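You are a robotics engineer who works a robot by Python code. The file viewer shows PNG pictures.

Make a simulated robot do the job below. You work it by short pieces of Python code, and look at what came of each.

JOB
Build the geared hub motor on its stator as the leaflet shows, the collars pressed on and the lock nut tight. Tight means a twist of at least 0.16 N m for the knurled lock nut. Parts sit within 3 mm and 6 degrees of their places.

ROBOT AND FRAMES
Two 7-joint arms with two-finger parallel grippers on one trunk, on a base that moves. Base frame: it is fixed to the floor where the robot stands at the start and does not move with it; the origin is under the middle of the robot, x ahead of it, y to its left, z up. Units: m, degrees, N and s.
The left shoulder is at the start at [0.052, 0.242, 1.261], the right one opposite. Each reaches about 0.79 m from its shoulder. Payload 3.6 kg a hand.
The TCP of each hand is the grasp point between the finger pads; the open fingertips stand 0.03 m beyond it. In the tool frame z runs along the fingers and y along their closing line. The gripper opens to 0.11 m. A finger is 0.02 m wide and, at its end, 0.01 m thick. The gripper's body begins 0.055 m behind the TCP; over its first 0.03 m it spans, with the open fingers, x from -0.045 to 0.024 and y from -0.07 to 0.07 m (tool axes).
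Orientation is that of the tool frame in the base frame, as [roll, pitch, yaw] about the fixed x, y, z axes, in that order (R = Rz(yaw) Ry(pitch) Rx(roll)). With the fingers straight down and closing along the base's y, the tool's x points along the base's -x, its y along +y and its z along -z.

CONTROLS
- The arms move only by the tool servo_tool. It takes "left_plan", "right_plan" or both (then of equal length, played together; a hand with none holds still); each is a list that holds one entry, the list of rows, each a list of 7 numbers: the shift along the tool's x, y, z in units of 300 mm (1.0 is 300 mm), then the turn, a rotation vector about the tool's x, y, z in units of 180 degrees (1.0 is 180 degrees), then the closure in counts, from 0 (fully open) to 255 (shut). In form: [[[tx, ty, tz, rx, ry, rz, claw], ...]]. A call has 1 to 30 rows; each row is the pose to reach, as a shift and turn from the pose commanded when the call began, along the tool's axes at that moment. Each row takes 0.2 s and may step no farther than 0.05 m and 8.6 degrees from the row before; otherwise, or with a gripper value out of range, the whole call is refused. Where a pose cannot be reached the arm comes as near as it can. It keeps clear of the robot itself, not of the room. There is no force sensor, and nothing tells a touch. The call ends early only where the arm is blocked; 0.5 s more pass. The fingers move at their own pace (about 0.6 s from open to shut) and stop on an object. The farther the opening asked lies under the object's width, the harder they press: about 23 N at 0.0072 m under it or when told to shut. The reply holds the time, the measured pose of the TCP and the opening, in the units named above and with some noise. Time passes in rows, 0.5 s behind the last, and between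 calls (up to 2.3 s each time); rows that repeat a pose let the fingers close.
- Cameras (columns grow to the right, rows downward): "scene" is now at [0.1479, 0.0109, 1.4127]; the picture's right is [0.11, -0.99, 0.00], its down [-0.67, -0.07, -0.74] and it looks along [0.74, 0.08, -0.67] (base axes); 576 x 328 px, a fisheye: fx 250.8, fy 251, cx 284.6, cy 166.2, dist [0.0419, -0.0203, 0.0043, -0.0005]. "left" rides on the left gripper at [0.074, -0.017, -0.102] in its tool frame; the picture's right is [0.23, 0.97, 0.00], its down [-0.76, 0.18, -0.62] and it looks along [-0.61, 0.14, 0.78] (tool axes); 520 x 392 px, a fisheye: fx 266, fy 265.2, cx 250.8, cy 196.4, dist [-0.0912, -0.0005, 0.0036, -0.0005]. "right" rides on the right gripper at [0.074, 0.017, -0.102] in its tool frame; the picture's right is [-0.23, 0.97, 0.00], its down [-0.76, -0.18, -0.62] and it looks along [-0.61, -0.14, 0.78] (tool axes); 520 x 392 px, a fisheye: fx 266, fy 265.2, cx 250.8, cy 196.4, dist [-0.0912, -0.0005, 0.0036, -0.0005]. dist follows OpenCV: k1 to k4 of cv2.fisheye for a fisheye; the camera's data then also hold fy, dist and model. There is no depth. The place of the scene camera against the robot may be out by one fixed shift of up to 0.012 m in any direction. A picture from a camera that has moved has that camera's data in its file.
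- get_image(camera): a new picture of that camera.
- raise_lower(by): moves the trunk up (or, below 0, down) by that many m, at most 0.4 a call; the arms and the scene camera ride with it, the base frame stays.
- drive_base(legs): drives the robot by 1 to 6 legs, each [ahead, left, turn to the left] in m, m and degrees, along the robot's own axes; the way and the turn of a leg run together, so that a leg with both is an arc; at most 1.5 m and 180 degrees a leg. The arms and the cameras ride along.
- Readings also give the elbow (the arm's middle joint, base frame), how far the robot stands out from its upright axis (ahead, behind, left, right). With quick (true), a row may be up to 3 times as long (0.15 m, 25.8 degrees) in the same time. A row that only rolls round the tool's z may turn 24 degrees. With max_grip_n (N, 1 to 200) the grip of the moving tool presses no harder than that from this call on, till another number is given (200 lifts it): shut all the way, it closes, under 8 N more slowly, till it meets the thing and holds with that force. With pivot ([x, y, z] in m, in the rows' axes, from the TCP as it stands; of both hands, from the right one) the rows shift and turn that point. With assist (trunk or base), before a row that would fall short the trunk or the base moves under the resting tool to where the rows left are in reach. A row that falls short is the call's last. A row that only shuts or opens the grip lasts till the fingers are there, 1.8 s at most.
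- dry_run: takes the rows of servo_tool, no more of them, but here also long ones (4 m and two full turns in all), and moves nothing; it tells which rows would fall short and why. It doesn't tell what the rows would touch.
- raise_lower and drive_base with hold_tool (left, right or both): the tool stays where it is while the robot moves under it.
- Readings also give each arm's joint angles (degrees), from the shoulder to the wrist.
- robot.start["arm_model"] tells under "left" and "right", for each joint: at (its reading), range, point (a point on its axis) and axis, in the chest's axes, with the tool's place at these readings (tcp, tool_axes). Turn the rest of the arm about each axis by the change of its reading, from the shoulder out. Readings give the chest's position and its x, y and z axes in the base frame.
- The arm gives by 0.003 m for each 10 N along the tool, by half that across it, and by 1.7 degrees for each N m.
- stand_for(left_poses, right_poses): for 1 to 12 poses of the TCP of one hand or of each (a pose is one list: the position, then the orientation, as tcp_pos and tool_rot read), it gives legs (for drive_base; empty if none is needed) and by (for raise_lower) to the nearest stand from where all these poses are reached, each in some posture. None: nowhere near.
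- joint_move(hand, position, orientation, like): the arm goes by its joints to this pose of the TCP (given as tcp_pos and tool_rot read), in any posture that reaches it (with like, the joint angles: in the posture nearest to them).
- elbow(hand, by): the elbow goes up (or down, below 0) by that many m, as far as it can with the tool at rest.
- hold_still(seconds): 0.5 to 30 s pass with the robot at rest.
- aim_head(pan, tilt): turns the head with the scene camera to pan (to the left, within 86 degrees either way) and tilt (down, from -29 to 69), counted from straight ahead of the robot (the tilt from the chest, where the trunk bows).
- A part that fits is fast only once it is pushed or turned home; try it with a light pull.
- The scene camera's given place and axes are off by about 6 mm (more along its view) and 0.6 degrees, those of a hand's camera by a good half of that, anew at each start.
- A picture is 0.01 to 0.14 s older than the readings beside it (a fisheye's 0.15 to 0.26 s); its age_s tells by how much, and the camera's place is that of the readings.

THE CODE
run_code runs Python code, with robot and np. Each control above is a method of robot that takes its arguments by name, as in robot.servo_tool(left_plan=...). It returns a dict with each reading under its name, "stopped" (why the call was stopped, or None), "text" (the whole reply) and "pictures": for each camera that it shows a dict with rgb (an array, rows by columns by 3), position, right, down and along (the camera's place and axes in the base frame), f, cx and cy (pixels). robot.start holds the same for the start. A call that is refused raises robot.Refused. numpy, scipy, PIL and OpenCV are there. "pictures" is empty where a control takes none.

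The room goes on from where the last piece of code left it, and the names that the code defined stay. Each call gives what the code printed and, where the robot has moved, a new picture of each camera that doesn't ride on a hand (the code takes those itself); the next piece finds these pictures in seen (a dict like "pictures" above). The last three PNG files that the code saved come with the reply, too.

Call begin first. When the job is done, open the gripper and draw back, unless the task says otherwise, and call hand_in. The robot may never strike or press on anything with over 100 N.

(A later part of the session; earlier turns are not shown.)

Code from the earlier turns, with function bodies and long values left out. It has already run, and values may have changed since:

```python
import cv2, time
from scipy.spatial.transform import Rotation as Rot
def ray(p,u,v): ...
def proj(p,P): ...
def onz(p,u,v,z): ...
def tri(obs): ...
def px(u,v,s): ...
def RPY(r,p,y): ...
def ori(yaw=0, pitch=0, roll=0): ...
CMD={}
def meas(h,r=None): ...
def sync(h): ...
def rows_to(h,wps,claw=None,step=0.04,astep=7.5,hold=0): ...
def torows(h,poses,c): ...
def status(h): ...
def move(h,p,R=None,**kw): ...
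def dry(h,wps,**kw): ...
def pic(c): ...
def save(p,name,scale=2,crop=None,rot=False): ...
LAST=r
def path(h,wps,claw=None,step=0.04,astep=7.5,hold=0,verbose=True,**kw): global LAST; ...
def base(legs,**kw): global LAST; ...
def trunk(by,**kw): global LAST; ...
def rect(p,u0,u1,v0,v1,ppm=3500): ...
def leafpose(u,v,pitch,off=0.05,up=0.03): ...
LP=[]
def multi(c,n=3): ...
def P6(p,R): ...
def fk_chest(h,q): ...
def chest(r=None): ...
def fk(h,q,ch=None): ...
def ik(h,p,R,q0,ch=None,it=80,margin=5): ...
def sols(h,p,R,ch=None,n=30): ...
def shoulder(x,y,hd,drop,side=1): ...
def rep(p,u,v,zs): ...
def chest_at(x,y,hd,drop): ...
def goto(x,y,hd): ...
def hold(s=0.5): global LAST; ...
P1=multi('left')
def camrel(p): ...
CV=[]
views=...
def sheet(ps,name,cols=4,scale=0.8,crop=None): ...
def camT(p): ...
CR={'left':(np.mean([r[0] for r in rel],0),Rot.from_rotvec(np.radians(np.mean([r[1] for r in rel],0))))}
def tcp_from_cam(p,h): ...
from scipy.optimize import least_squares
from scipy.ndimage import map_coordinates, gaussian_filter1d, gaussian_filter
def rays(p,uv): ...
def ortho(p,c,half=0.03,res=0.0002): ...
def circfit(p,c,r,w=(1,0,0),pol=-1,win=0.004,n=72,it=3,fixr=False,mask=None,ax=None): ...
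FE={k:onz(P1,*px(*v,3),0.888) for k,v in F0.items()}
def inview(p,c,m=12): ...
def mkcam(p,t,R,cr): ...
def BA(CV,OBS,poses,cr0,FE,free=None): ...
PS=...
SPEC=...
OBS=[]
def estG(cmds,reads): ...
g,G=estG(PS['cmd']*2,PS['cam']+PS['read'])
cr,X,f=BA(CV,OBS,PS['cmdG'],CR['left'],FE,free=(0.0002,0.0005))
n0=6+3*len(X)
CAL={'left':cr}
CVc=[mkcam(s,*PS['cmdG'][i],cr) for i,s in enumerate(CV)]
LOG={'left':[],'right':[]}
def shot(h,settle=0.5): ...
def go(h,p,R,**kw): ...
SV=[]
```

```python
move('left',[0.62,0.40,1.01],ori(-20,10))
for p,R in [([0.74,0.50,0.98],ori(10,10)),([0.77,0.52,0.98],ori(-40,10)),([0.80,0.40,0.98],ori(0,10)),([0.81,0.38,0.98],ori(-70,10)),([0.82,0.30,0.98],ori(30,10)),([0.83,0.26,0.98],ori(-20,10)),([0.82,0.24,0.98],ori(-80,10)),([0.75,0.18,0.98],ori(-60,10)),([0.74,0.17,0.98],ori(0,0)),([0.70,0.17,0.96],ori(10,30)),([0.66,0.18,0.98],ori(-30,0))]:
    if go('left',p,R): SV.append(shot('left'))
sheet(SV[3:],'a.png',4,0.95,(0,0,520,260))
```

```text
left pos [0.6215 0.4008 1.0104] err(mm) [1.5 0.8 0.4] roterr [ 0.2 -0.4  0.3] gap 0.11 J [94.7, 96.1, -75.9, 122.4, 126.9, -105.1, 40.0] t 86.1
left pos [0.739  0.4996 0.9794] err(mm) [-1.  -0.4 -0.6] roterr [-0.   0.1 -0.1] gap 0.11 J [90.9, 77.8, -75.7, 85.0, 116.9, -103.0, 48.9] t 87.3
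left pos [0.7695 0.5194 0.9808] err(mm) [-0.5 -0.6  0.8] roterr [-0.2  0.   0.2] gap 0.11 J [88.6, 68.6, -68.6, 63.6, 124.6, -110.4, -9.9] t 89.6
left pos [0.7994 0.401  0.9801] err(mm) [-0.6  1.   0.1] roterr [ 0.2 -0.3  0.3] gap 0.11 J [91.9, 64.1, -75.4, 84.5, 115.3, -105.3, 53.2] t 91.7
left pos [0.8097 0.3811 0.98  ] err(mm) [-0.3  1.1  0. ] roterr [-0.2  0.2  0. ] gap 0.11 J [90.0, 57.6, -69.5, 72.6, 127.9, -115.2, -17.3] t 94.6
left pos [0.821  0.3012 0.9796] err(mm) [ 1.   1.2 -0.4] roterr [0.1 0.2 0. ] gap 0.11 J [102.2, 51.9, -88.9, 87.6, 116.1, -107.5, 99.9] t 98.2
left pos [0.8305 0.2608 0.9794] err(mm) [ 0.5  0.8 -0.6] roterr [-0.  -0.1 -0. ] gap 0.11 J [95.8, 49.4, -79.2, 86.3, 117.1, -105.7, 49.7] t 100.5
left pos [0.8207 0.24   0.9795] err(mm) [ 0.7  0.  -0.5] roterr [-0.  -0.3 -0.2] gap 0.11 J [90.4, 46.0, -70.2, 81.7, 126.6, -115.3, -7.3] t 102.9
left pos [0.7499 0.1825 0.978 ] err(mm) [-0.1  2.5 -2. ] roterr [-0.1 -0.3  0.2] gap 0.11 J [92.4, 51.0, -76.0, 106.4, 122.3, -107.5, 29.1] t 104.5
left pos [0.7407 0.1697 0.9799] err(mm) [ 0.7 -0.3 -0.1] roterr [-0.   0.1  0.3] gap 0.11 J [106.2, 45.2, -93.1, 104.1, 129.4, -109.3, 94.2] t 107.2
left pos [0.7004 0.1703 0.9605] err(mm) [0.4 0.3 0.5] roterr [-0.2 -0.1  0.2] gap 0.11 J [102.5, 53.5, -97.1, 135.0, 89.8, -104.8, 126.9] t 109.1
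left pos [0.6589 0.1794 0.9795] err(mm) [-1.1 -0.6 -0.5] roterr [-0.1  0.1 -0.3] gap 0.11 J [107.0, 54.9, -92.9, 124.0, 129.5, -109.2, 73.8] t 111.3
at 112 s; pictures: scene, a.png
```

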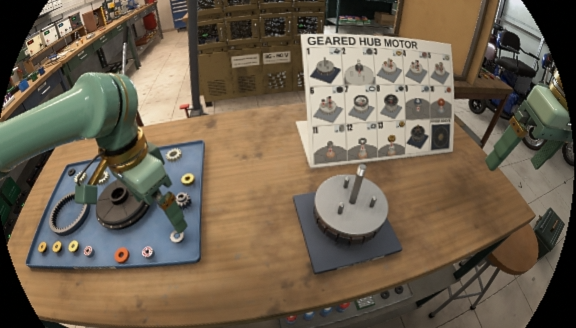

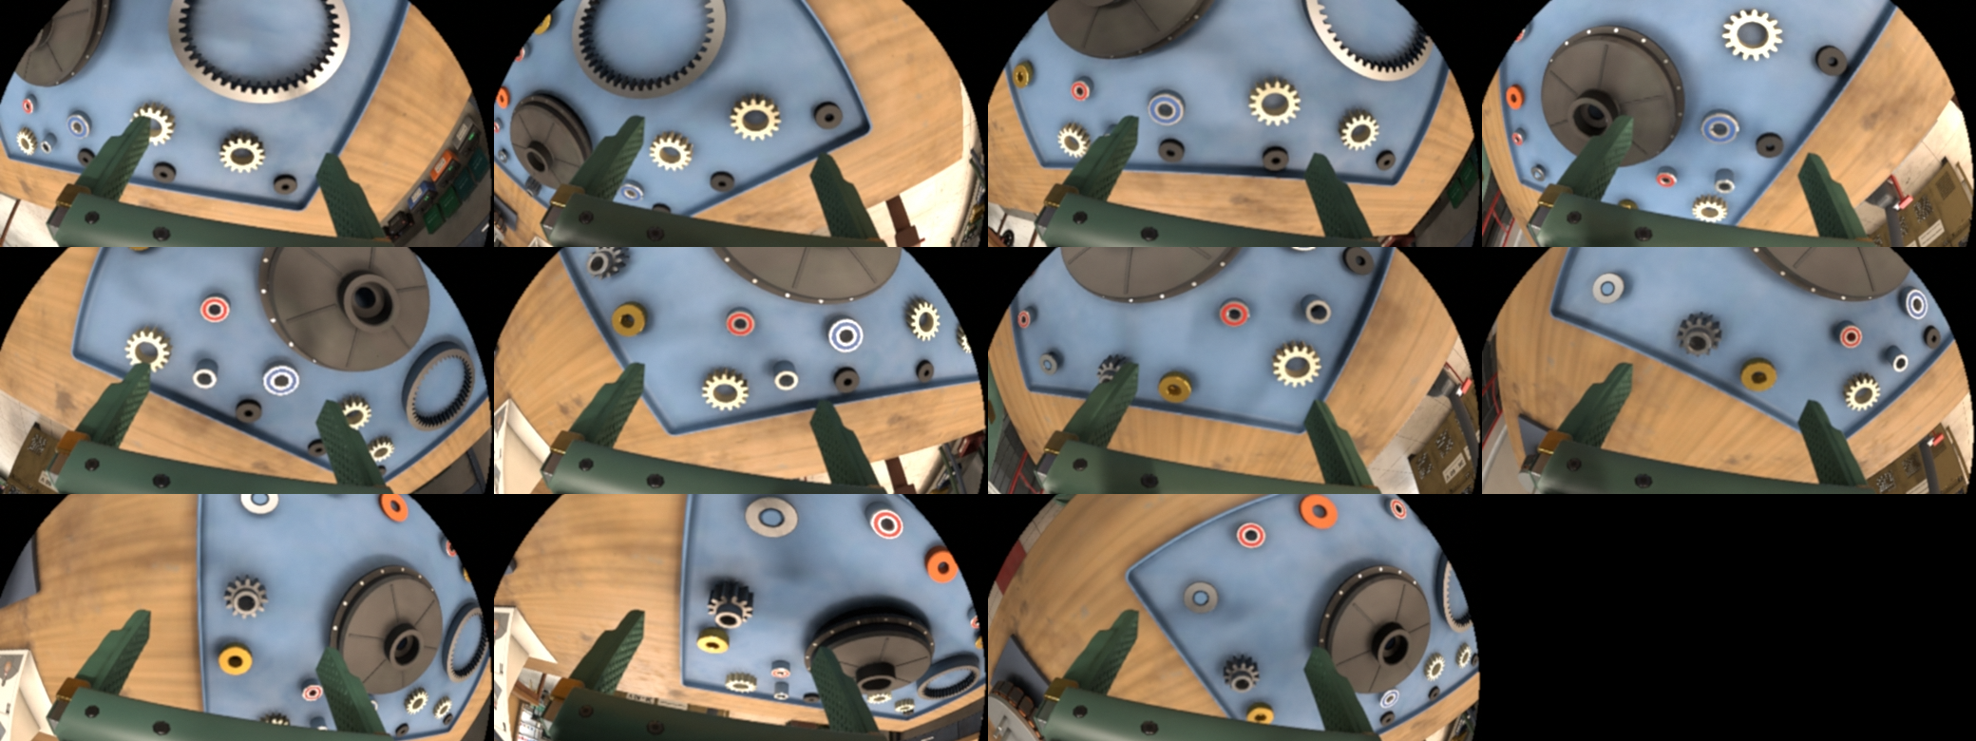

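```python
move('left',[0.68,0.1,1.1],ori(-30,0))
TV=[]
for p,R in [([0.68,-0.04,1.06],ori(-90,20)),([0.688,-0.05,1.0],ori(-90,35)),([0.68,-0.06,1.09],ori(-70,10)),([0.688,-0.157,1.085],ori(-90,0)),([0.69,-0.157,1.085],ori(-140,0)),([0.69,-0.157,1.085],ori(-45,0)),([0.69,-0.157,1.085],ori(0,0)),([0.68,-0.157,1.085],ori(45,0)),([0.62,-0.15,1.085],ori(0,10)),([0.59,-0.14,1.02],ori(-10,30)),([0.60,-0.09,1.02],ori(-40,25))]:
    if go('left',p,R): TV.append(shot('left'))
sheet(TV,'a.png',4,0.95,(0,0,520,260))
```

```text
left pos [0.6808 0.0997 1.1006] err(mm) [ 0.8 -0.3  0.6] roterr [ 0.2 -0.1 -0.1] gap 0.11 J [124.9, 37.0, -92.7, 109.4, 151.2, -116.5, 81.8] t 113.0
left pos [ 0.6805 -0.0406  1.0618] err(mm) [ 0.5 -0.6  1.8] roterr [ 0.2 -0.  -0.1] gap 0.11 J [98.1, 21.9, -69.9, 106.5, 130.1, -108.6, 29.8] t 115.2
left pos [ 0.6887 -0.0501  1.0003] err(mm) [ 0.7 -0.1  0.3] roterr [ 0.1 -0.2  0.2] gap 0.11 J [77.4, 25.7, -61.1, 111.2, 111.7, -95.2, 16.9] t 116.5
left pos [ 0.6819 -0.0602  1.0898] err(mm) [ 1.9 -0.2 -0.2] roterr [ 0.  -0.1  0.1] gap 0.11 J [111.5, 14.4, -79.0, 99.5, 136.7, -112.4, 54.0] t 118.4
left pos [ 0.6888 -0.1574  1.0855] err(mm) [ 0.8 -0.4  0.5] roterr [ 0.4  0.1 -0.1] gap 0.11 J [112.8, -10.3, -81.1, 69.6, 143.7, -125.7, 35.9] t 119.9
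left pos [ 0.691  -0.1571  1.0857] err(mm) [ 1.  -0.1  0.7] roterr [ 0.1 -0.2  0.1] gap 0.11 J [106.5, -11.6, -72.0, 69.9, 142.1, -137.9, -5.1] t 122.2
left pos [ 0.6911 -0.1571  1.0852] err(mm) [ 1.1 -0.1  0.2] roterr [0.1 0.2 0.1] gap 0.11 J [123.1, -9.6, -94.4, 69.5, 149.4, -109.9, 69.0] t 125.7
left pos [ 0.6901 -0.1568  1.0847] err(mm) [ 0.1  0.2 -0.3] roterr [ 0.2 -0.1  0. ] gap 0.11 J [125.7, -9.8, -97.9, 70.0, 151.2, -106.3, 111.1] t 128.4
left pos [ 0.6802 -0.1573  1.0855] err(mm) [ 0.2 -0.3  0.5] roterr [ 0.2  0.1 -0.1] gap 0.11 J [131.4, -10.3, -104.5, 72.4, 155.8, -99.0, 151.5] t 130.6
left pos [ 0.6192 -0.1492  1.0849] err(mm) [-0.8  0.8 -0.1] roterr [ 0.  -0.1  0.2] gap 0.11 J [130.8, -6.2, -94.5, 93.6, 140.1, -99.1, 128.4] t 133.0
left pos [ 0.5904 -0.139   1.0205] err(mm) [0.4 1.  0.5] roterr [-0.2  0.  -0. ] gap 0.11 J [131.7, -8.6, -101.1, 116.2, 109.7, -89.3, 143.4] t 134.6
left pos [ 0.5998 -0.0893  1.0194] err(mm) [-0.2  0.7 -0.6] roterr [ 0.1 -0.2  0.3] gap 0.11 J [119.2, 11.1, -95.7, 126.7, 103.2, -85.4, 104.8] t 136.6
at 137 s; pictures: scene, a.png
```

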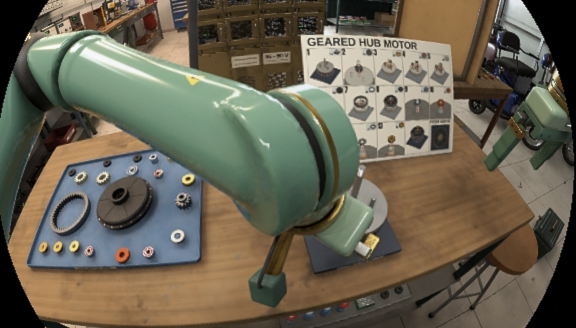

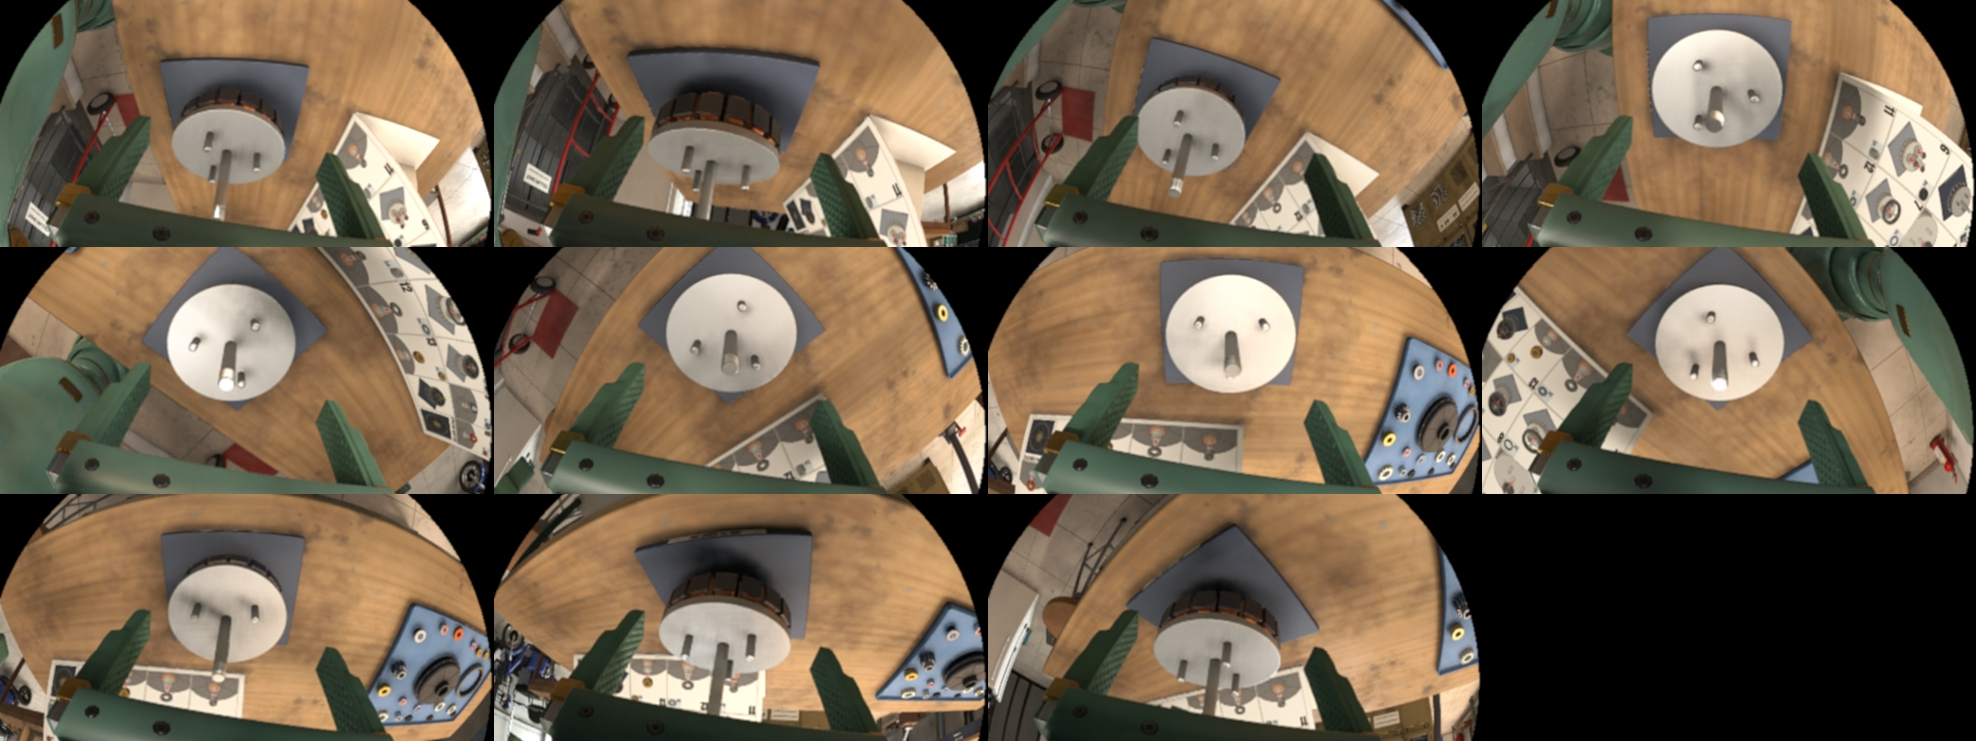

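```python
def edgepts(p,c,r,w=(0,0,1),pol=-1,win=0.004,n=90,ax=None,thr=0.3,sig=3):
    im=p['rgb'].astype(float)@np.array(w,float); a=np.linspace(0,2*np.pi,n,endpoint=False); E=np.eye(3) if ax is None else ax
    U=np.outer(np.cos(a),E[:,0])+np.outer(np.sin(a),E[:,1]); s=np.arange(-win,win+1e-9,0.0001)
    P=np.array(c)+U[:,None,:]*(r+s)[None,:,None]; m=proj(p,P)
    v=map_coordinates(im,[m[...,1],m[...,0]],order=3,cval=np.nan); g=gaussian_filter1d(v,sig,axis=1,order=1); g=np.abs(g) if pol==0 else g*pol
    ok=np.isfinite(g).all(1); g=np.nan_to_num(g); j=g.argmax(1); st=g.max(1); ok&=(j>1)&(j<len(s)-2)
    uv=m[np.arange(n),j]; ok&=(np.hypot(uv[:,0]-p['cx'],uv[:,1]-p['cy'])<255)&(uv[:,1]<225)&(uv[:,1]>3)
    if ok.sum()==0: return uv[ok]
    ok&=st>thr*np.median(st[ok]); return uv[ok]
def circres(p,uv,c,r):
    d=rays(p,uv); o=p['position']; t=(c[2]-o[2])/d[:,2]; Q=o+d*t[:,None]; e=Q[:,:2]-c[:2]; rr=np.linalg.norm(e,axis=1)
    Q2=np.c_[c[:2]+e/rr[:,None]*r,np.full(len(e),c[2])]; nrm=np.c_[-e[:,1],e[:,0],0*rr]/rr[:,None]
    a=proj(p,Q2); tg=proj(p,Q2+nrm*1e-4)-a; tg/=np.linalg.norm(tg,axis=1)[:,None]; dd=uv-a
    return dd[:,0]*tg[:,1]-dd[:,1]*tg[:,0]
def mvcirc(ps,c,r,w=(0,0,1),pol=-1,wins=(0.004,0.002,0.0015),n=90,verbose=True,fixz=False):
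    c=np.array(c,float)
    for win in wins:
        E=[(p,edgepts(p,c,r,w,pol,win,n)) for p in ps]; E=[e for e in E if len(e[1])>n//5]
        f=least_squares(lambda x:np.concatenate([circres(p,uv,np.r_[x[:2],c[2] if fixz else x[2]],x[3]) for p,uv in E]),np.r_[c,r],loss='cauchy',f_scale=0.3,x_scale=0.001)
        c=np.r_[f.x[:2],c[2] if fixz else f.x[2]]; r=f.x[3]
    if verbose: print('c',c.round(5),'r',round(r,5),'med px',np.median(np.abs(f.fun)).round(2),'views',len(E))
    return c,r,E
c0=tri([(TV[3],(1717-1482)/0.95,88/0.95),(TV[5],(731-494)/0.95,(335-247)/0.95),(TV[0],228/0.95,147/0.95),(TV[6],(1231-988)/0.95,(334-247)/0.95)]); print(c0)
print(np.linalg.norm(onz(TV[3],(1653-1482)/0.95,88/0.95,c0[0][2])-c0[0]))
DC,DR,DE=mvcirc(TV,c0[0],0.066,wins=(0.007,0.004,0.002,0.0015))
for s in TV:
    f=circfit(s,DC,DR,(0,0,1),win=0.002); print(((f['c']-DC)*1000).round(2),round(f['r']*1000,2),round(f['inl'],2))
sheet([ortho(s,DC,0.075,0.0004) for s in TV],'a.png',4,1.1)
```

```text
(array([ 0.6835, -0.1539,  0.9459]), [[-0.4, 1.6], [0.5, -1.4], [-0.0, -0.4], [-0.1, 1.1]])
0.06504617266794542
c [ 0.6825 -0.1544  0.9537] r 0.06421 med px 0.4 views 11
[0.59 0.22 0.  ] 64.58 0.69
[-0.39 -0.13  0.  ] 64.27 0.46
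[-0.91  0.4   0.  ] 64.32 0.72
[0.53 1.33 0.  ] 64.08 0.97
[-0.76 -0.36  0.  ] 64.09 0.99
[-0.16  0.4   0.  ] 64.11 0.97
[-0.31 -0.38  0.  ] 63.89 0.92
[ 0.18 -0.69  0.  ] 63.95 1.0
[-0.02 -0.56  0.  ] 64.14 0.83
[ 1.14 -0.11  0.  ] 64.49 0.57
[0.69 0.46 0.  ] 64.33 0.74
at 137 s; pictures: a.png
```

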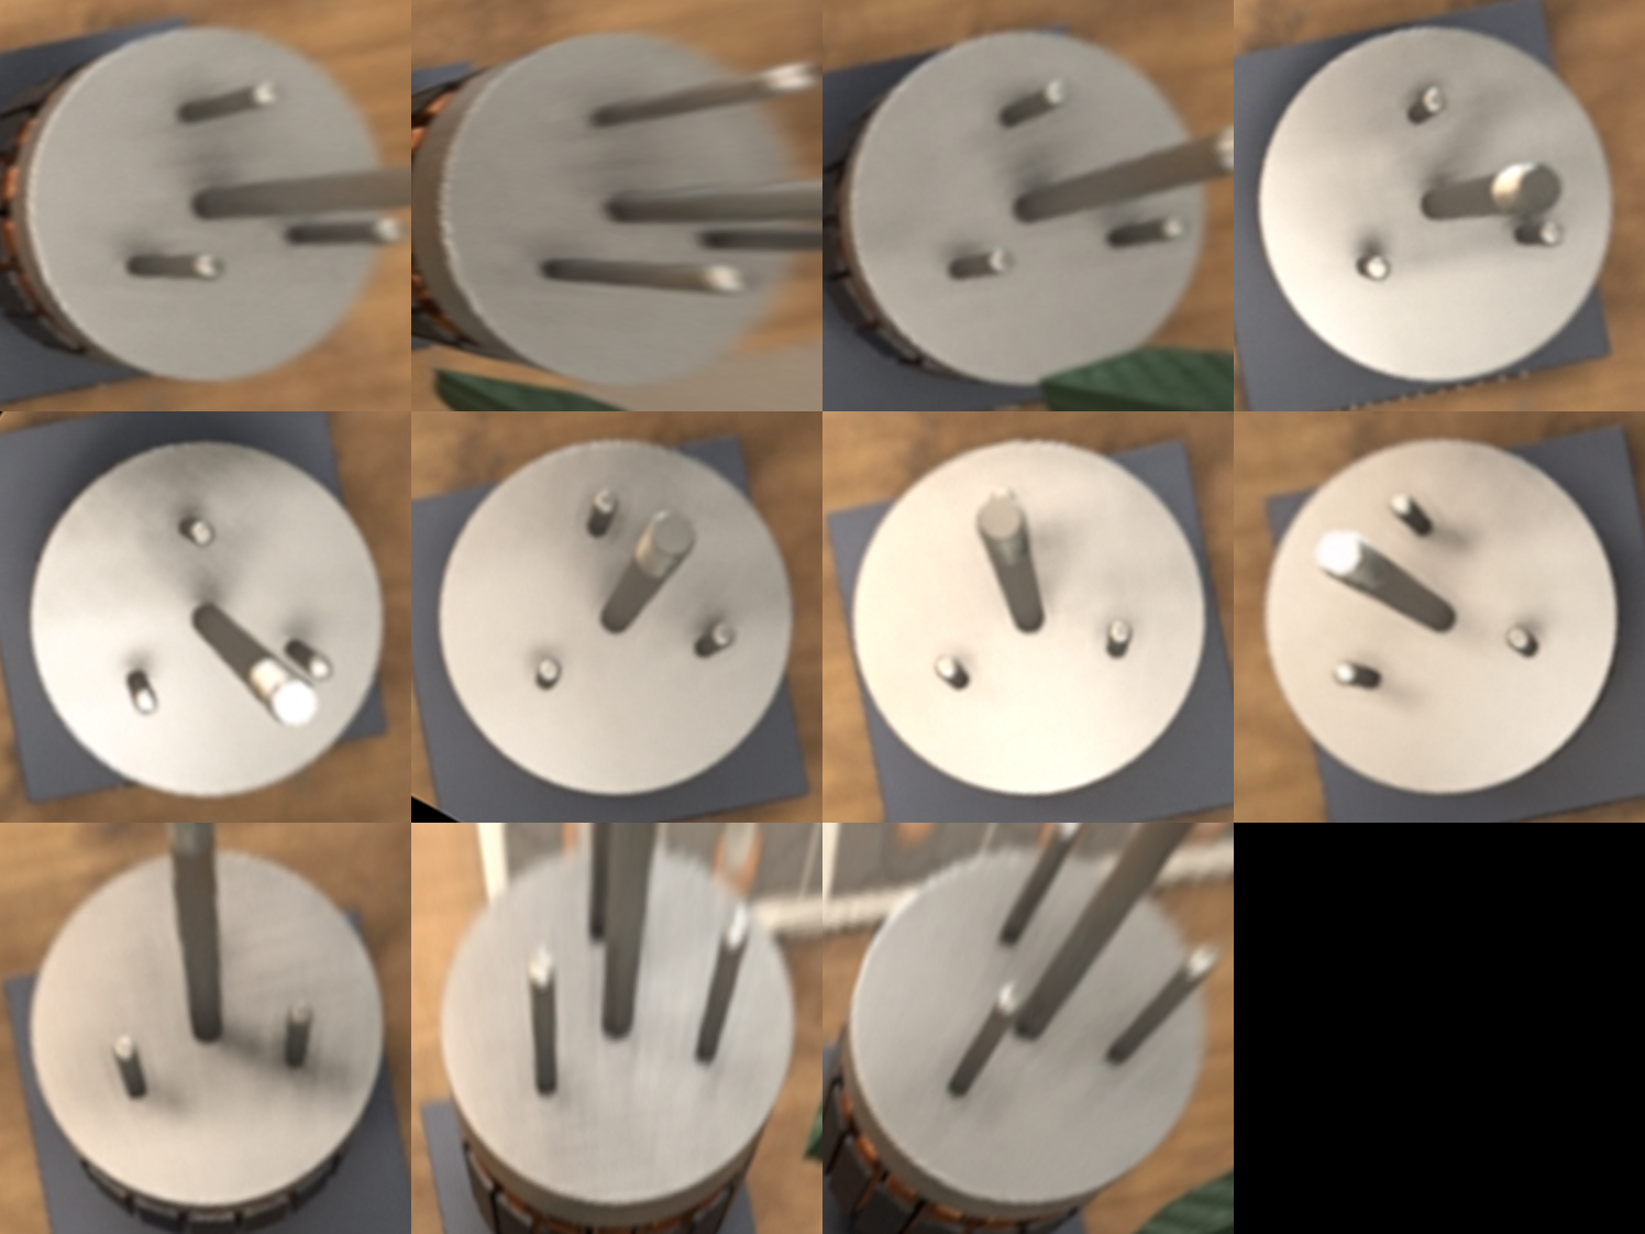

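```python
ALL=CVc+SV+TV
CIRC={'disc':(DC,DR,(0,0,1),TV)}
for k in('w1','w2','w3'): CIRC[k]=(FE[k],0.014,(1,0,0),CVc+SV)
for k in('b1','b2','b3'): CIRC[k]=(FE[k],0.0097,(1,-1,0),CVc+SV)
EO=[]
for k,(c,r,w,ps) in CIRC.items():
    for p in ps:
        if not inview(p,c): continue
        f=circfit(p,c,r,w,win=0.003)
        if not f or f['inl']<(0.4 if k=='disc' else 0.75) or abs(f['r']-r)>0.001: continue
        uv=edgepts(p,f['c'],f['r'],w,-1,0.0012,48 if k=='disc' else 16); EO.append(([i for i,q in enumerate(ALL) if q is p][0],k,uv))
print(len(EO))
def BA2(free=None,intr=False):
    ks=list(CIRC); vs=sorted({e[0] for e in EO}); n0=8+4*len(ks)
    def un(x): return (CAL['left'][0]+x[:3],CAL['left'][1]*Rot.from_rotvec(x[3:6])),{k:np.r_[CIRC[k][0],CIRC[k][1]]+x[8+4*j:12+4*j] for j,k in enumerate(ks)}
    def res(x):
        cr,X=un(x); cams={}
        for j,i in enumerate(vs):
            t,R=ALL[i]['cmd']
            if free: d=x[n0+6*j:n0+6*j+6]; t=t+d[:3]; R=Rot.from_rotvec(d[3:])*R
            cams[i]=mkcam(ALL[i],t,R,cr)
            if intr: cams[i]['f']*=1+x[6]; cams[i]['fy']*=1+x[6]
        r=np.concatenate([circres(cams[i],uv,X[k][:3],X[k][3]) for i,k,uv in EO])/0.4
        r=np.r_[r,x[:3]/0.004,x[3:6]/0.008,x[6:8]/0.01]
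        if free: r=np.r_[r,(x[n0:].reshape(-1,6)/np.r_[[free[0]]*3,[free[1]]*3]).ravel()]
        return r
    f=least_squares(res,np.zeros(n0+(6*len(vs) if free else 0)),x_scale=0.001,loss='soft_l1',f_scale=1.5,max_nfev=12)
    cr,X=un(f.x); sd=np.sqrt(np.diag(np.linalg.inv(f.jac.T@f.jac)))
    print('dt',(f.x[:3]*1000).round(2),'+-',(sd[:3]*1000).round(2),'dr',np.degrees(f.x[3:6]).round(2),'df',f.x[6].round(4),'cost',round(f.cost,1)); print(X)
    if free:
        for j,i in enumerate(vs): print(i,(f.x[n0+6*j:n0+6*j+6]*np.r_[[1000]*3,[57.3]*3]).round(2))
    return cr,X
t0=time.time(); o1=BA2(); o2=BA2(intr=True); print(time.time()-t0)
o3=BA2(free=(0.0003,0.001)); print(time.time()-t0)
```

```text
86
dt [-0.36 -0.52 -0.29] +- [0.12 0.1  0.11] dr [0.01 0.1  0.14] df 0.0 cost 1009.1
{'disc': array([ 0.6826, -0.1543,  0.9541,  0.0641]), 'w1': array([0.5726, 0.5213, 0.8957, 0.0138]), 'w2': array([0.5827, 0.467 , 0.8965, 0.0136]), 'w3': array([0.5932, 0.4132, 0.8963, 0.0136]), 'b1': array([0.5897, 0.3634, 0.8966, 0.0095]), 'b2': array([0.6076, 0.216 , 0.8962, 0.0095]), 'b3': array([0.8122, 0.2648, 0.8966, 0.0095])}
dt [-0.49 -0.49 -0.05] +- [0.15 0.1  0.2 ] dr [-0.01  0.1   0.14] df -0.0011 cost 1008.1
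{'disc': array([ 0.6826, -0.1543,  0.9542,  0.0641]), 'w1': array([0.5726, 0.5212, 0.8958, 0.0138]), 'w2': array([0.5828, 0.467 , 0.8965, 0.0136]), 'w3': array([0.5932, 0.4132, 0.8964, 0.0136]), 'b1': array([0.5897, 0.3634, 0.8966, 0.0095]), 'b2': array([0.6076, 0.2159, 0.8962, 0.0095]), 'b3': array([0.8122, 0.2648, 0.8966, 0.0095])}
22.22935199737549
dt [-0.86 -0.43 -0.53] +- [0.23 0.21 0.4 ] dr [0.18 0.09 0.19] df -0.0 cost 335.2
{'disc': array([ 0.6826, -0.1542,  0.9539,  0.0641]), 'w1': array([0.5725, 0.5212, 0.8958, 0.0138]), 'w2': array([0.5828, 0.4671, 0.8961, 0.0136]), 'w3': array([0.5932, 0.4132, 0.8958, 0.0136]), 'b1': array([0.5896, 0.3633, 0.8963, 0.0095]), 'b2': array([0.6074, 0.2162, 0.8961, 0.0094]), 'b3': array([0.8123, 0.2648, 0.8961, 0.0095])}
0 [-0.13  0.1  -0.01 -0.02  0.01 -0.02]
1 [ 0.26  0.09  0.11  0.01 -0.01  0.03]
2 [ 0.11  0.46  0.02  0.03 -0.01  0.04]
3 [ 0.1  -0.06  0.15  0.02  0.01 -0.1 ]
4 [-0.03 -0.5   0.28 -0.03  0.    0.01]
5 [ 0.12 -0.12  0.26 -0.   -0.   -0.03]
6 [ 0.14  0.18  0.56  0.05 -0.   -0.06]
7 [ 0.24  0.34 -0.58 -0.01 -0.02 -0.02]
8 [ 0.59 -0.05  0.15 -0.03 -0.03 -0.  ]
9 [ 0.38  0.35  0.32  0.01 -0.02  0.04]
10 [-0.26 -0.11 -0.66  0.03  0.01  0.07]
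11 [-0.14 -0.07 -0.63 -0.03 -0.01  0.06]
12 [-0.44 -0.03 -0.4  -0.04  0.02 -0.21]
13 [-0.07  0.26 -0.14  0.02  0.   -0.  ]
14 [ 0.17 -0.37 -0.11 -0.04 -0.01  0.01]
15 [-0.43 -0.21 -0.44 -0.    0.02 -0.02]
16 [-0.51 -0.52 -0.02 -0.01  0.01  0.02]
17 [-1.03 -0.34  0.24 -0.01  0.02 -0.01]
18 [-0.36 -0.1  -0.26  0.04  0.03 -0.06]
20 [ 0.13  0.16 -0.05  0.01 -0.01  0.01]
21 [ 0.8  -0.02  0.08 -0.   -0.02  0.03]
22 [ 0.26  0.21  0.38  0.   -0.01  0.  ]
23 [-0.3   0.08  0.02  0.    0.01 -0.  ]
24 [ 0.09 -0.02  0.13 -0.   -0.   -0.  ]
25 [-0.35  0.26 -0.22  0.    0.03  0.02]
26 [ 0.1  -0.29 -0.12 -0.02  0.   -0.02]
27 [-0.01 -0.32  0.22  0.01  0.01  0.02]
28 [ 0.16  0.82  0.16  0.03 -0.   -0.02]
29 [-0.4  -0.82 -0.28  0.03  0.02 -0.02]
30 [ 0.62  0.26 -0.09 -0.01 -0.02  0.02]
31 [ 0.67 -0.61 -0.04 -0.01 -0.05  0.02]
32 [-0.57 -1.    0.05 -0.07  0.03  0.  ]
33 [ 0.49  0.48 -0.02  0.03 -0.05 -0.  ]
34 [ 0.1  -0.23 -0.02 -0.03 -0.    0.  ]
35 [ 0.11  0.29  0.51  0.03 -0.01 -0.  ]
36 [-0.06  0.51  0.31  0.06  0.02  0.  ]
37 [ 0.07  0.52  0.09  0.04 -0.    0.01]
38 [-0.56  0.13 -0.16  0.    0.06  0.  ]
39 [-0.37 -0.26 -0.18 -0.02  0.03 -0.02]
146.02068901062012
at 137 s; pictures: none, as the robot has not moved
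```

```python
CAL['left']=o3[0]
def recal(ps): return [mkcam(p,*p['cmd'],CAL[p['hand']]) for p in ps]
CVc,SV,TV=recal(CVc),recal(SV),recal(TV)
DC=o3[1]['disc'][:3].copy(); DR=o3[1]['disc'][3]
for k in('w1','w2','w3','b1','b2','b3'): FE[k]=o3[1][k][:3]
def shifted(p,d): q=dict(p); q['position']=p['position']+d; return q
def discfix(p,zs=0.0004):
    d=np.zeros(3)
    for win in(0.003,0.0015):
        uv=edgepts(shifted(p,d),DC,DR,(0,0,1),-1,win,120)
        f=least_squares(lambda x:np.r_[circres(shifted(p,x),uv,DC,DR)/0.4,x[2]/zs],d,loss='cauchy',x_scale=0.001); d=f.x
    return d
TVf=[shifted(p,discfix(p)) for p in TV]
print([((a['position']-b['position'])*1000).round(1).tolist() for a,b in zip(TVf,TV)])
def sideview(p,c,z0,z1,half=0.012,res=0.0001):
    v=np.array(c[:2])-p['position'][:2]; v/=np.linalg.norm(v); e=np.array([v[1],-v[0],0])
    s=np.arange(-half,half+1e-9,res); z=np.arange(z1,z0,-res)
    P=np.r_[c[:2],0]+s[None,:,None]*e+z[:,None,None]*np.array([0,0,1]); m=proj(p,P).astype(np.float32)
    return cv2.remap(p['rgb'],m[...,0],m[...,1],cv2.INTER_CUBIC),s,z,e
def band(p,c,z0,z1,r):
    im,s,z,e=sideview(p,c,z0,z1,r+0.004); pr=im.astype(float).mean((0,2)); g=gaussian_filter1d(pr,2,order=1)
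    n=len(s)//2; i=g[:n].argmin(); j=n+g[n:].argmax(); return e,(s[i]+s[j])/2,(s[j]-s[i])/2,min(-g[i],g[j])
PIN=[DC+0.03375*np.array([np.cos(a),np.sin(a),0]) for a in np.radians([10,130,250])]
for k,(c,r) in enumerate([(PIN[0],0.004),(PIN[1],0.004),(PIN[2],0.004),(DC,0.006)]):
    bs=[band(p,c,DC[2]+0.002,DC[2]+0.008,r) for p in TVf]; bs=[b for b in bs if abs(b[2]-r)<0.001]
    A=np.array([b[0][:2] for b in bs]); y=np.array([b[1] for b in bs]); f=least_squares(lambda x:A@x-y,[0,0],loss='cauchy',f_scale=0.0002)
    q=c[:2]+f.x-DC[:2]; print(k,(q*1000).round(2),np.linalg.norm(q).round(5),np.degrees(np.arctan2(q[1],q[0])).round(2),(f.fun*1000).round(1),np.round([b[2]*1000 for b in bs],1))
sheet([sideview(TVf[i],DC,0.94,1.05,0.045,0.0002)[0] for i in(0,1,8,9,10)],'a.png',5,0.85)
```

```text
[[-0.5, -1.4, -0.9], [0.8, 0.4, -0.0], [0.9, -0.8, -0.2], [-0.6, -1.2, 0.0], [0.7, 0.6, 0.1], [0.1, -0.3, 0.0], [0.1, 0.4, 0.7], [-0.1, 0.7, 0.4], [0.1, 0.7, 0.1], [-0.8, 0.2, -0.1], [-0.4, -0.4, -0.3]]
0 [32.79  6.59] 0.03344 11.36 [-0.8 -0.9  0.1  0.1  0.7 -0.2  0.   0.4  0.7 -0.2] [3.6 3.1 3.4 3.8 4.3 3.8 3.7 3.4 3.  3.6]
1 [-22.52  25.47] 0.03399 131.48 [ 0.1  0.1 -0.1  0.1 -0.3  0.   0.   0.2  0.1 -0. ] [3.8 3.8 3.6 3.7 4.3 3.7 3.7 3.8 3.7 3.7]
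2 [-11.28 -31.91] 0.03384 -109.47 [-0.  -0.3 -0.   0.1  0.1 -0.  -0.   0.1  0.1 -0.1] [3.4 3.4 3.6 3.3 3.7 3.7 3.5 3.9 3.6 3.6]
3 [-0.43 -0.03] 0.00043 -176.62 [-0.  -0.   0.5  0.1  0.1 -0.   0.2 -0.  -0.2] [5.3 5.4 5.9 5.5 5.8 5.5 5.5 5.5 5.4]
at 137 s; pictures: a.png
```

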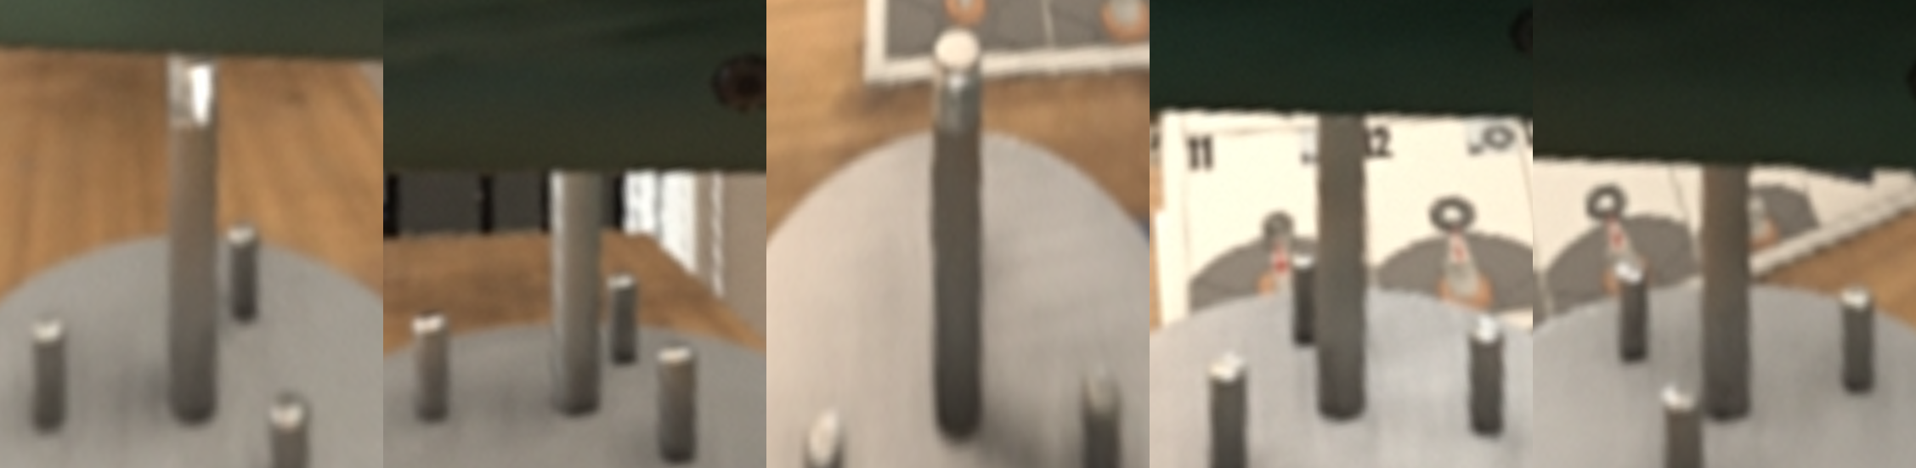

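```python
AX=DC+[-0.0003,0.00005,0]
PA=np.array([11.0,131.0,251.0]); PIN=[AX+0.03375*np.array([np.cos(a),np.sin(a),0]) for a in np.radians(PA)]
def drawc(im,p,c,r,off,sc,col=(0,255,0),ax=None):
    a=np.linspace(0,2*np.pi,90); E=np.eye(3) if ax is None else ax
    uv=(proj(p,np.array(c)+r*(np.outer(np.cos(a),E[:,0])+np.outer(np.sin(a),E[:,1])))-off+0.5)*sc-0.5
    for q in uv[::2]: cv2.circle(im,tuple(np.round(q*16).astype(int).tolist()),10,col,-1,cv2.LINE_AA,4)
def over(p,c,circs,half=30,sc=7,gain=1.0):
    u,v=np.round(proj(p,c)).astype(int); off=np.array([u-half,v-half])
    pad=np.pad(p['rgb'],((200,200),(200,200),(0,0))); cr_=pad[v-half+200:v+half+200,u-half+200:u+half+200]
    im=cv2.resize(cr_,None,fx=sc,fy=sc,interpolation=cv2.INTER_CUBIC)
    if gain!=1: im=(255*(im/255.)**(1/gain)).astype(np.uint8)
    cols=[(0,255,0),(255,0,255),(0,255,255),(255,255,0),(255,80,80),(80,80,255)]
    for i,cc in enumerate(circs): drawc(im,p,cc[0],cc[1],off,sc,cols[i%6],cc[2] if len(cc)>2 else None)
    return im
Z=np.array([0,0,1.])
def at(c,z): return np.array([c[0],c[1],z])
ims=[over(TVf[i],at(AX,1.034),[(at(AX,1.038),0.005),(at(AX,1.021),0.006)],22,9) for i in(3,4,5,7,8)]
ims+=[over(TVf[i],at(PIN[k],0.968),[(at(PIN[k],0.977),0.0035),(PIN[k],0.004)],22,9) for i,k in((1,1),(1,0),(9,1),(9,2),(10,1))]
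sheet(ims,'a.png',5,0.95)
def pv(i,x,y): return SV[3+i],(x-494*(i%4))/0.95,(y-247*(i//4))/0.95
G0={'p1':[pv(0,242,154),pv(1,755,118),pv(2,1360,131)],'p2':[pv(1,670,152),pv(2,1275,102),pv(3,1752,34)],'p3':[pv(5,725,390),pv(6,1296,365),pv(7,1862,394)],
'c1':[pv(0,285,185),pv(1,828,116),pv(2,1386,161)],'c2':[pv(0,164,173),pv(2,1275,159),pv(3,1832,61)],'c3':[pv(2,1171,151),pv(3,1770,146),pv(4,248,412),pv(5,847,381)],
'blue':[pv(2,1165,109),pv(3,1719,128),pv(4,281,381),pv(5,846,335)],'spacer':[pv(4,204,379),pv(5,786,380),pv(6,1318,311),pv(7,1900,363)],
'nut':[pv(5,628,320),pv(6,1174,388),pv(7,1758,376),pv(8,235,661)],'sun':[pv(7,1696,340),pv(8,244,602),pv(9,727,619),pv(10,1240,681)],'gw':[pv(7,1608,289),pv(9,771,518),pv(10,1201,598)],
'cover':[pv(3,1593,113),pv(4,368,299),pv(8,405,647),pv(10,1393,648)]}
for k,v in G0.items():
    X,e=tri(v); FE[k]=X; print(k,X,e)
```

```text
p1 [0.7967 0.5239 0.8933] [[0.1, -0.5], [0.2, 0.5], [0.1, 0.0]]
p2 [0.7965 0.4355 0.8924] [[0.5, 0.7], [-0.4, -0.4], [-0.5, -0.7]]
p3 [0.8785 0.2437 0.8932] [[-0.2, 0.7], [-0.1, 0.8], [0.0, -1.3]]
c1 [0.8206 0.5839 0.8898] [[-0.3, -0.2], [0.3, 0.1], [0.2, -0.1]]
c2 [0.8599 0.4588 0.8881] [[-0.3, -0.4], [0.1, 0.3], [0.2, -0.2]]
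c3 [0.8744 0.3584 0.8899] [[-0.0, 0.9], [-0.0, -0.1], [-0.1, 0.2], [-0.3, -1.1]]
blue [0.8242 0.3499 0.8934] [[0.4, 0.3], [0.1, 0.5], [-0.1, -0.1], [-0.1, -0.7]]
spacer [0.8644 0.2979 0.9016] [[-0.2, 0.0], [0.3, -0.1], [0.2, 1.3], [0.1, -0.9]]
nut [0.7914 0.1786 0.8967] [[-0.2, -0.4], [0.0, 0.9], [1.3, -0.5], [-0.3, -0.6]]
sun [0.7296 0.1723 0.9078] [[-0.1, 1.4], [0.3, -1.4], [1.3, -1.8], [0.7, 1.8]]
gw [0.6466 0.1631 0.897 ] [[0.2, -0.9], [-0.5, 0.2], [-0.5, 0.4]]
cover [0.7215 0.3245 0.918 ] [[-0.3, 2.7], [0.9, 3.5], [-1.0, -1.1], [0.1, -2.2]]
at 137 s; pictures: a.png
```

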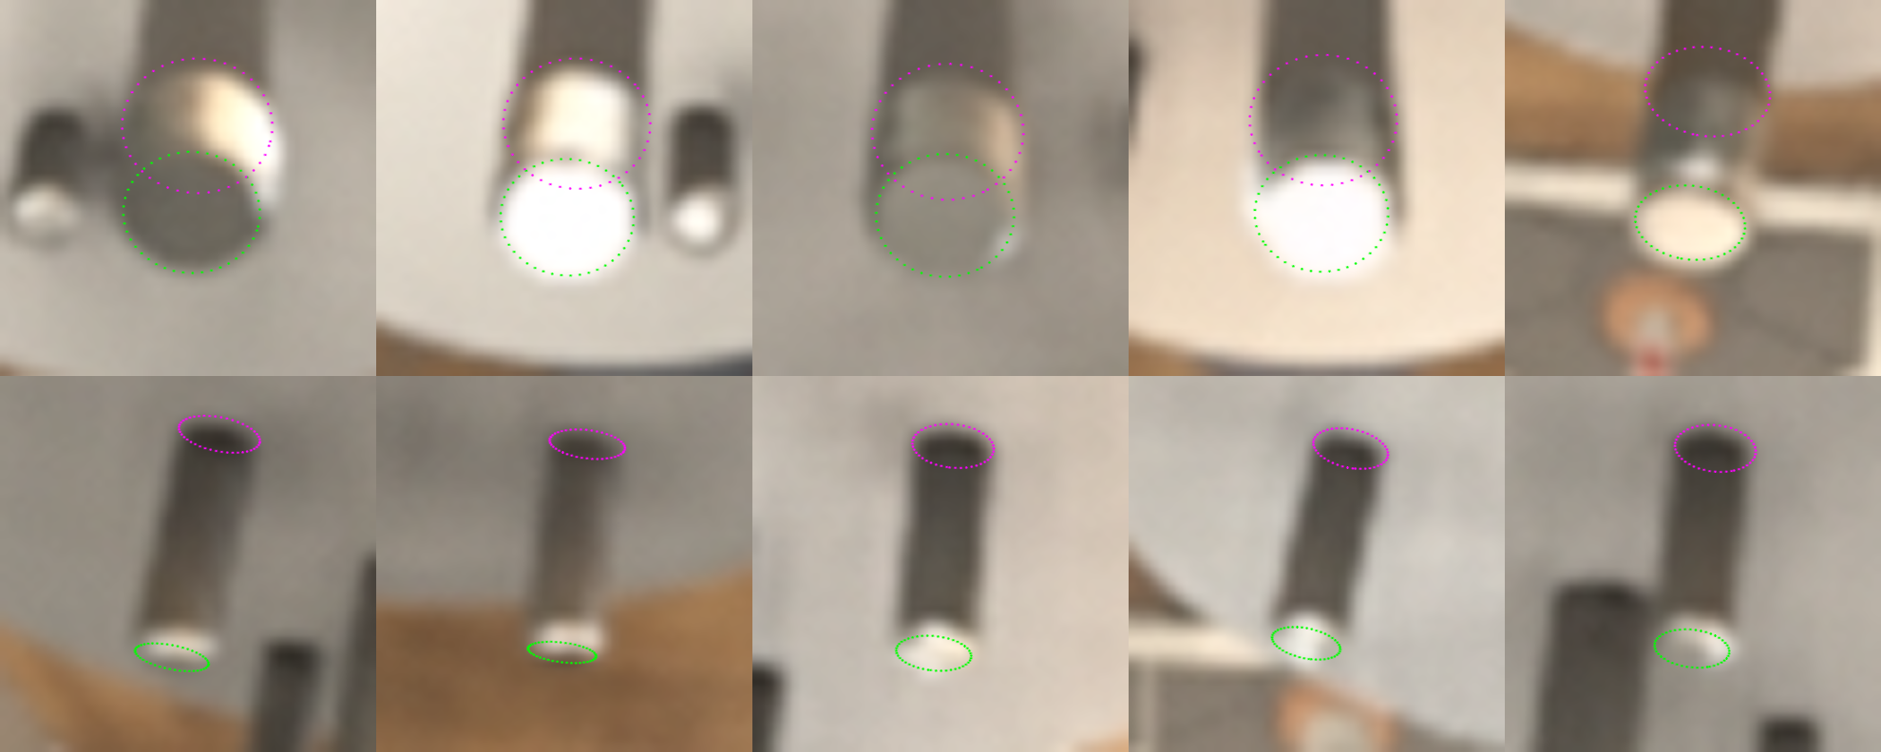

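```python
def sv(p,c,z0=0.872,z1=0.93,half=0.028,res=0.00016,gain=1.2):
    im,s,z,e=sideview(p,c,z0,z1,half,res); im=(255*(im/255.)**(1/gain)).astype(np.uint8)
    for zz in np.arange(np.ceil(z0*200)/200,z1,0.005):
        y=int(round((z1-zz)/res)); cv2.line(im,(0,y),(12,y),(0,255,0),1); cv2.line(im,(len(s)//2-3,y),(len(s)//2+3,y),(0,255,0),1)
        if round(zz*1000)%10==0: cv2.putText(im,f'{zz*1000:.0f}',(14,y+4),0,0.4,(0,255,0),1)
    return im
ims=[over(SV[2],FE['b1'],[(FE['b1'],0.011),(at(FE['b1'],0.884),0.011)],28,7),over(SV[2],FE['w3'],[(FE['w3'],0.014),(at(FE['w3'],0.893),0.014),(at(FE['w3'],0.884),0.009)],32,6.125),
over(SV[12],FE['sun'],[(FE['sun'],0.0095),(at(FE['sun'],0.884),0.0175),(at(FE['sun'],0.900),0.0175)],32,6.125,1.5),over(SV[11],FE['sun'],[(FE['sun'],0.0095),(at(FE['sun'],0.884),0.0175),(at(FE['sun'],0.900),0.0175)],32,6.125,1.5),
over(SV[12],FE['nut'],[(FE['nut'],0.014),(at(FE['nut'],0.884),0.014)],28,7),over(SV[8],FE['nut'],[(FE['nut'],0.014),(at(FE['nut'],0.884),0.014)],28,7),
over(SV[1],FE['p1'],[(FE['p1'],0.021),(at(FE['p1'],0.884),0.021)],28,7),over(SV[4],FE['p1'],[(FE['p1'],0.021),(at(FE['p1'],0.884),0.021)],32,6.125),
over(SV[4],FE['c1'],[(FE['c1'],0.012),(at(FE['c1'],0.884),0.012)],28,7,1.5),over(SV[1],FE['c1'],[(FE['c1'],0.012),(at(FE['c1'],0.884),0.012)],28,7,1.5),
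over(SV[7],FE['spacer'],[(FE['spacer'],0.009),(at(FE['spacer'],0.884),0.009)],28,7),over(SV[7],FE['blue'],[(FE['blue'],0.014),(at(FE['blue'],0.884),0.014)],28,7)]
sheet(ims,'a.png',4,1.1)
save(rect(LP[0],0.2,0.45,0.62,0.93,9000),'b.png',1)
```

```text
at 137 s; pictures: a.png, b.png
```

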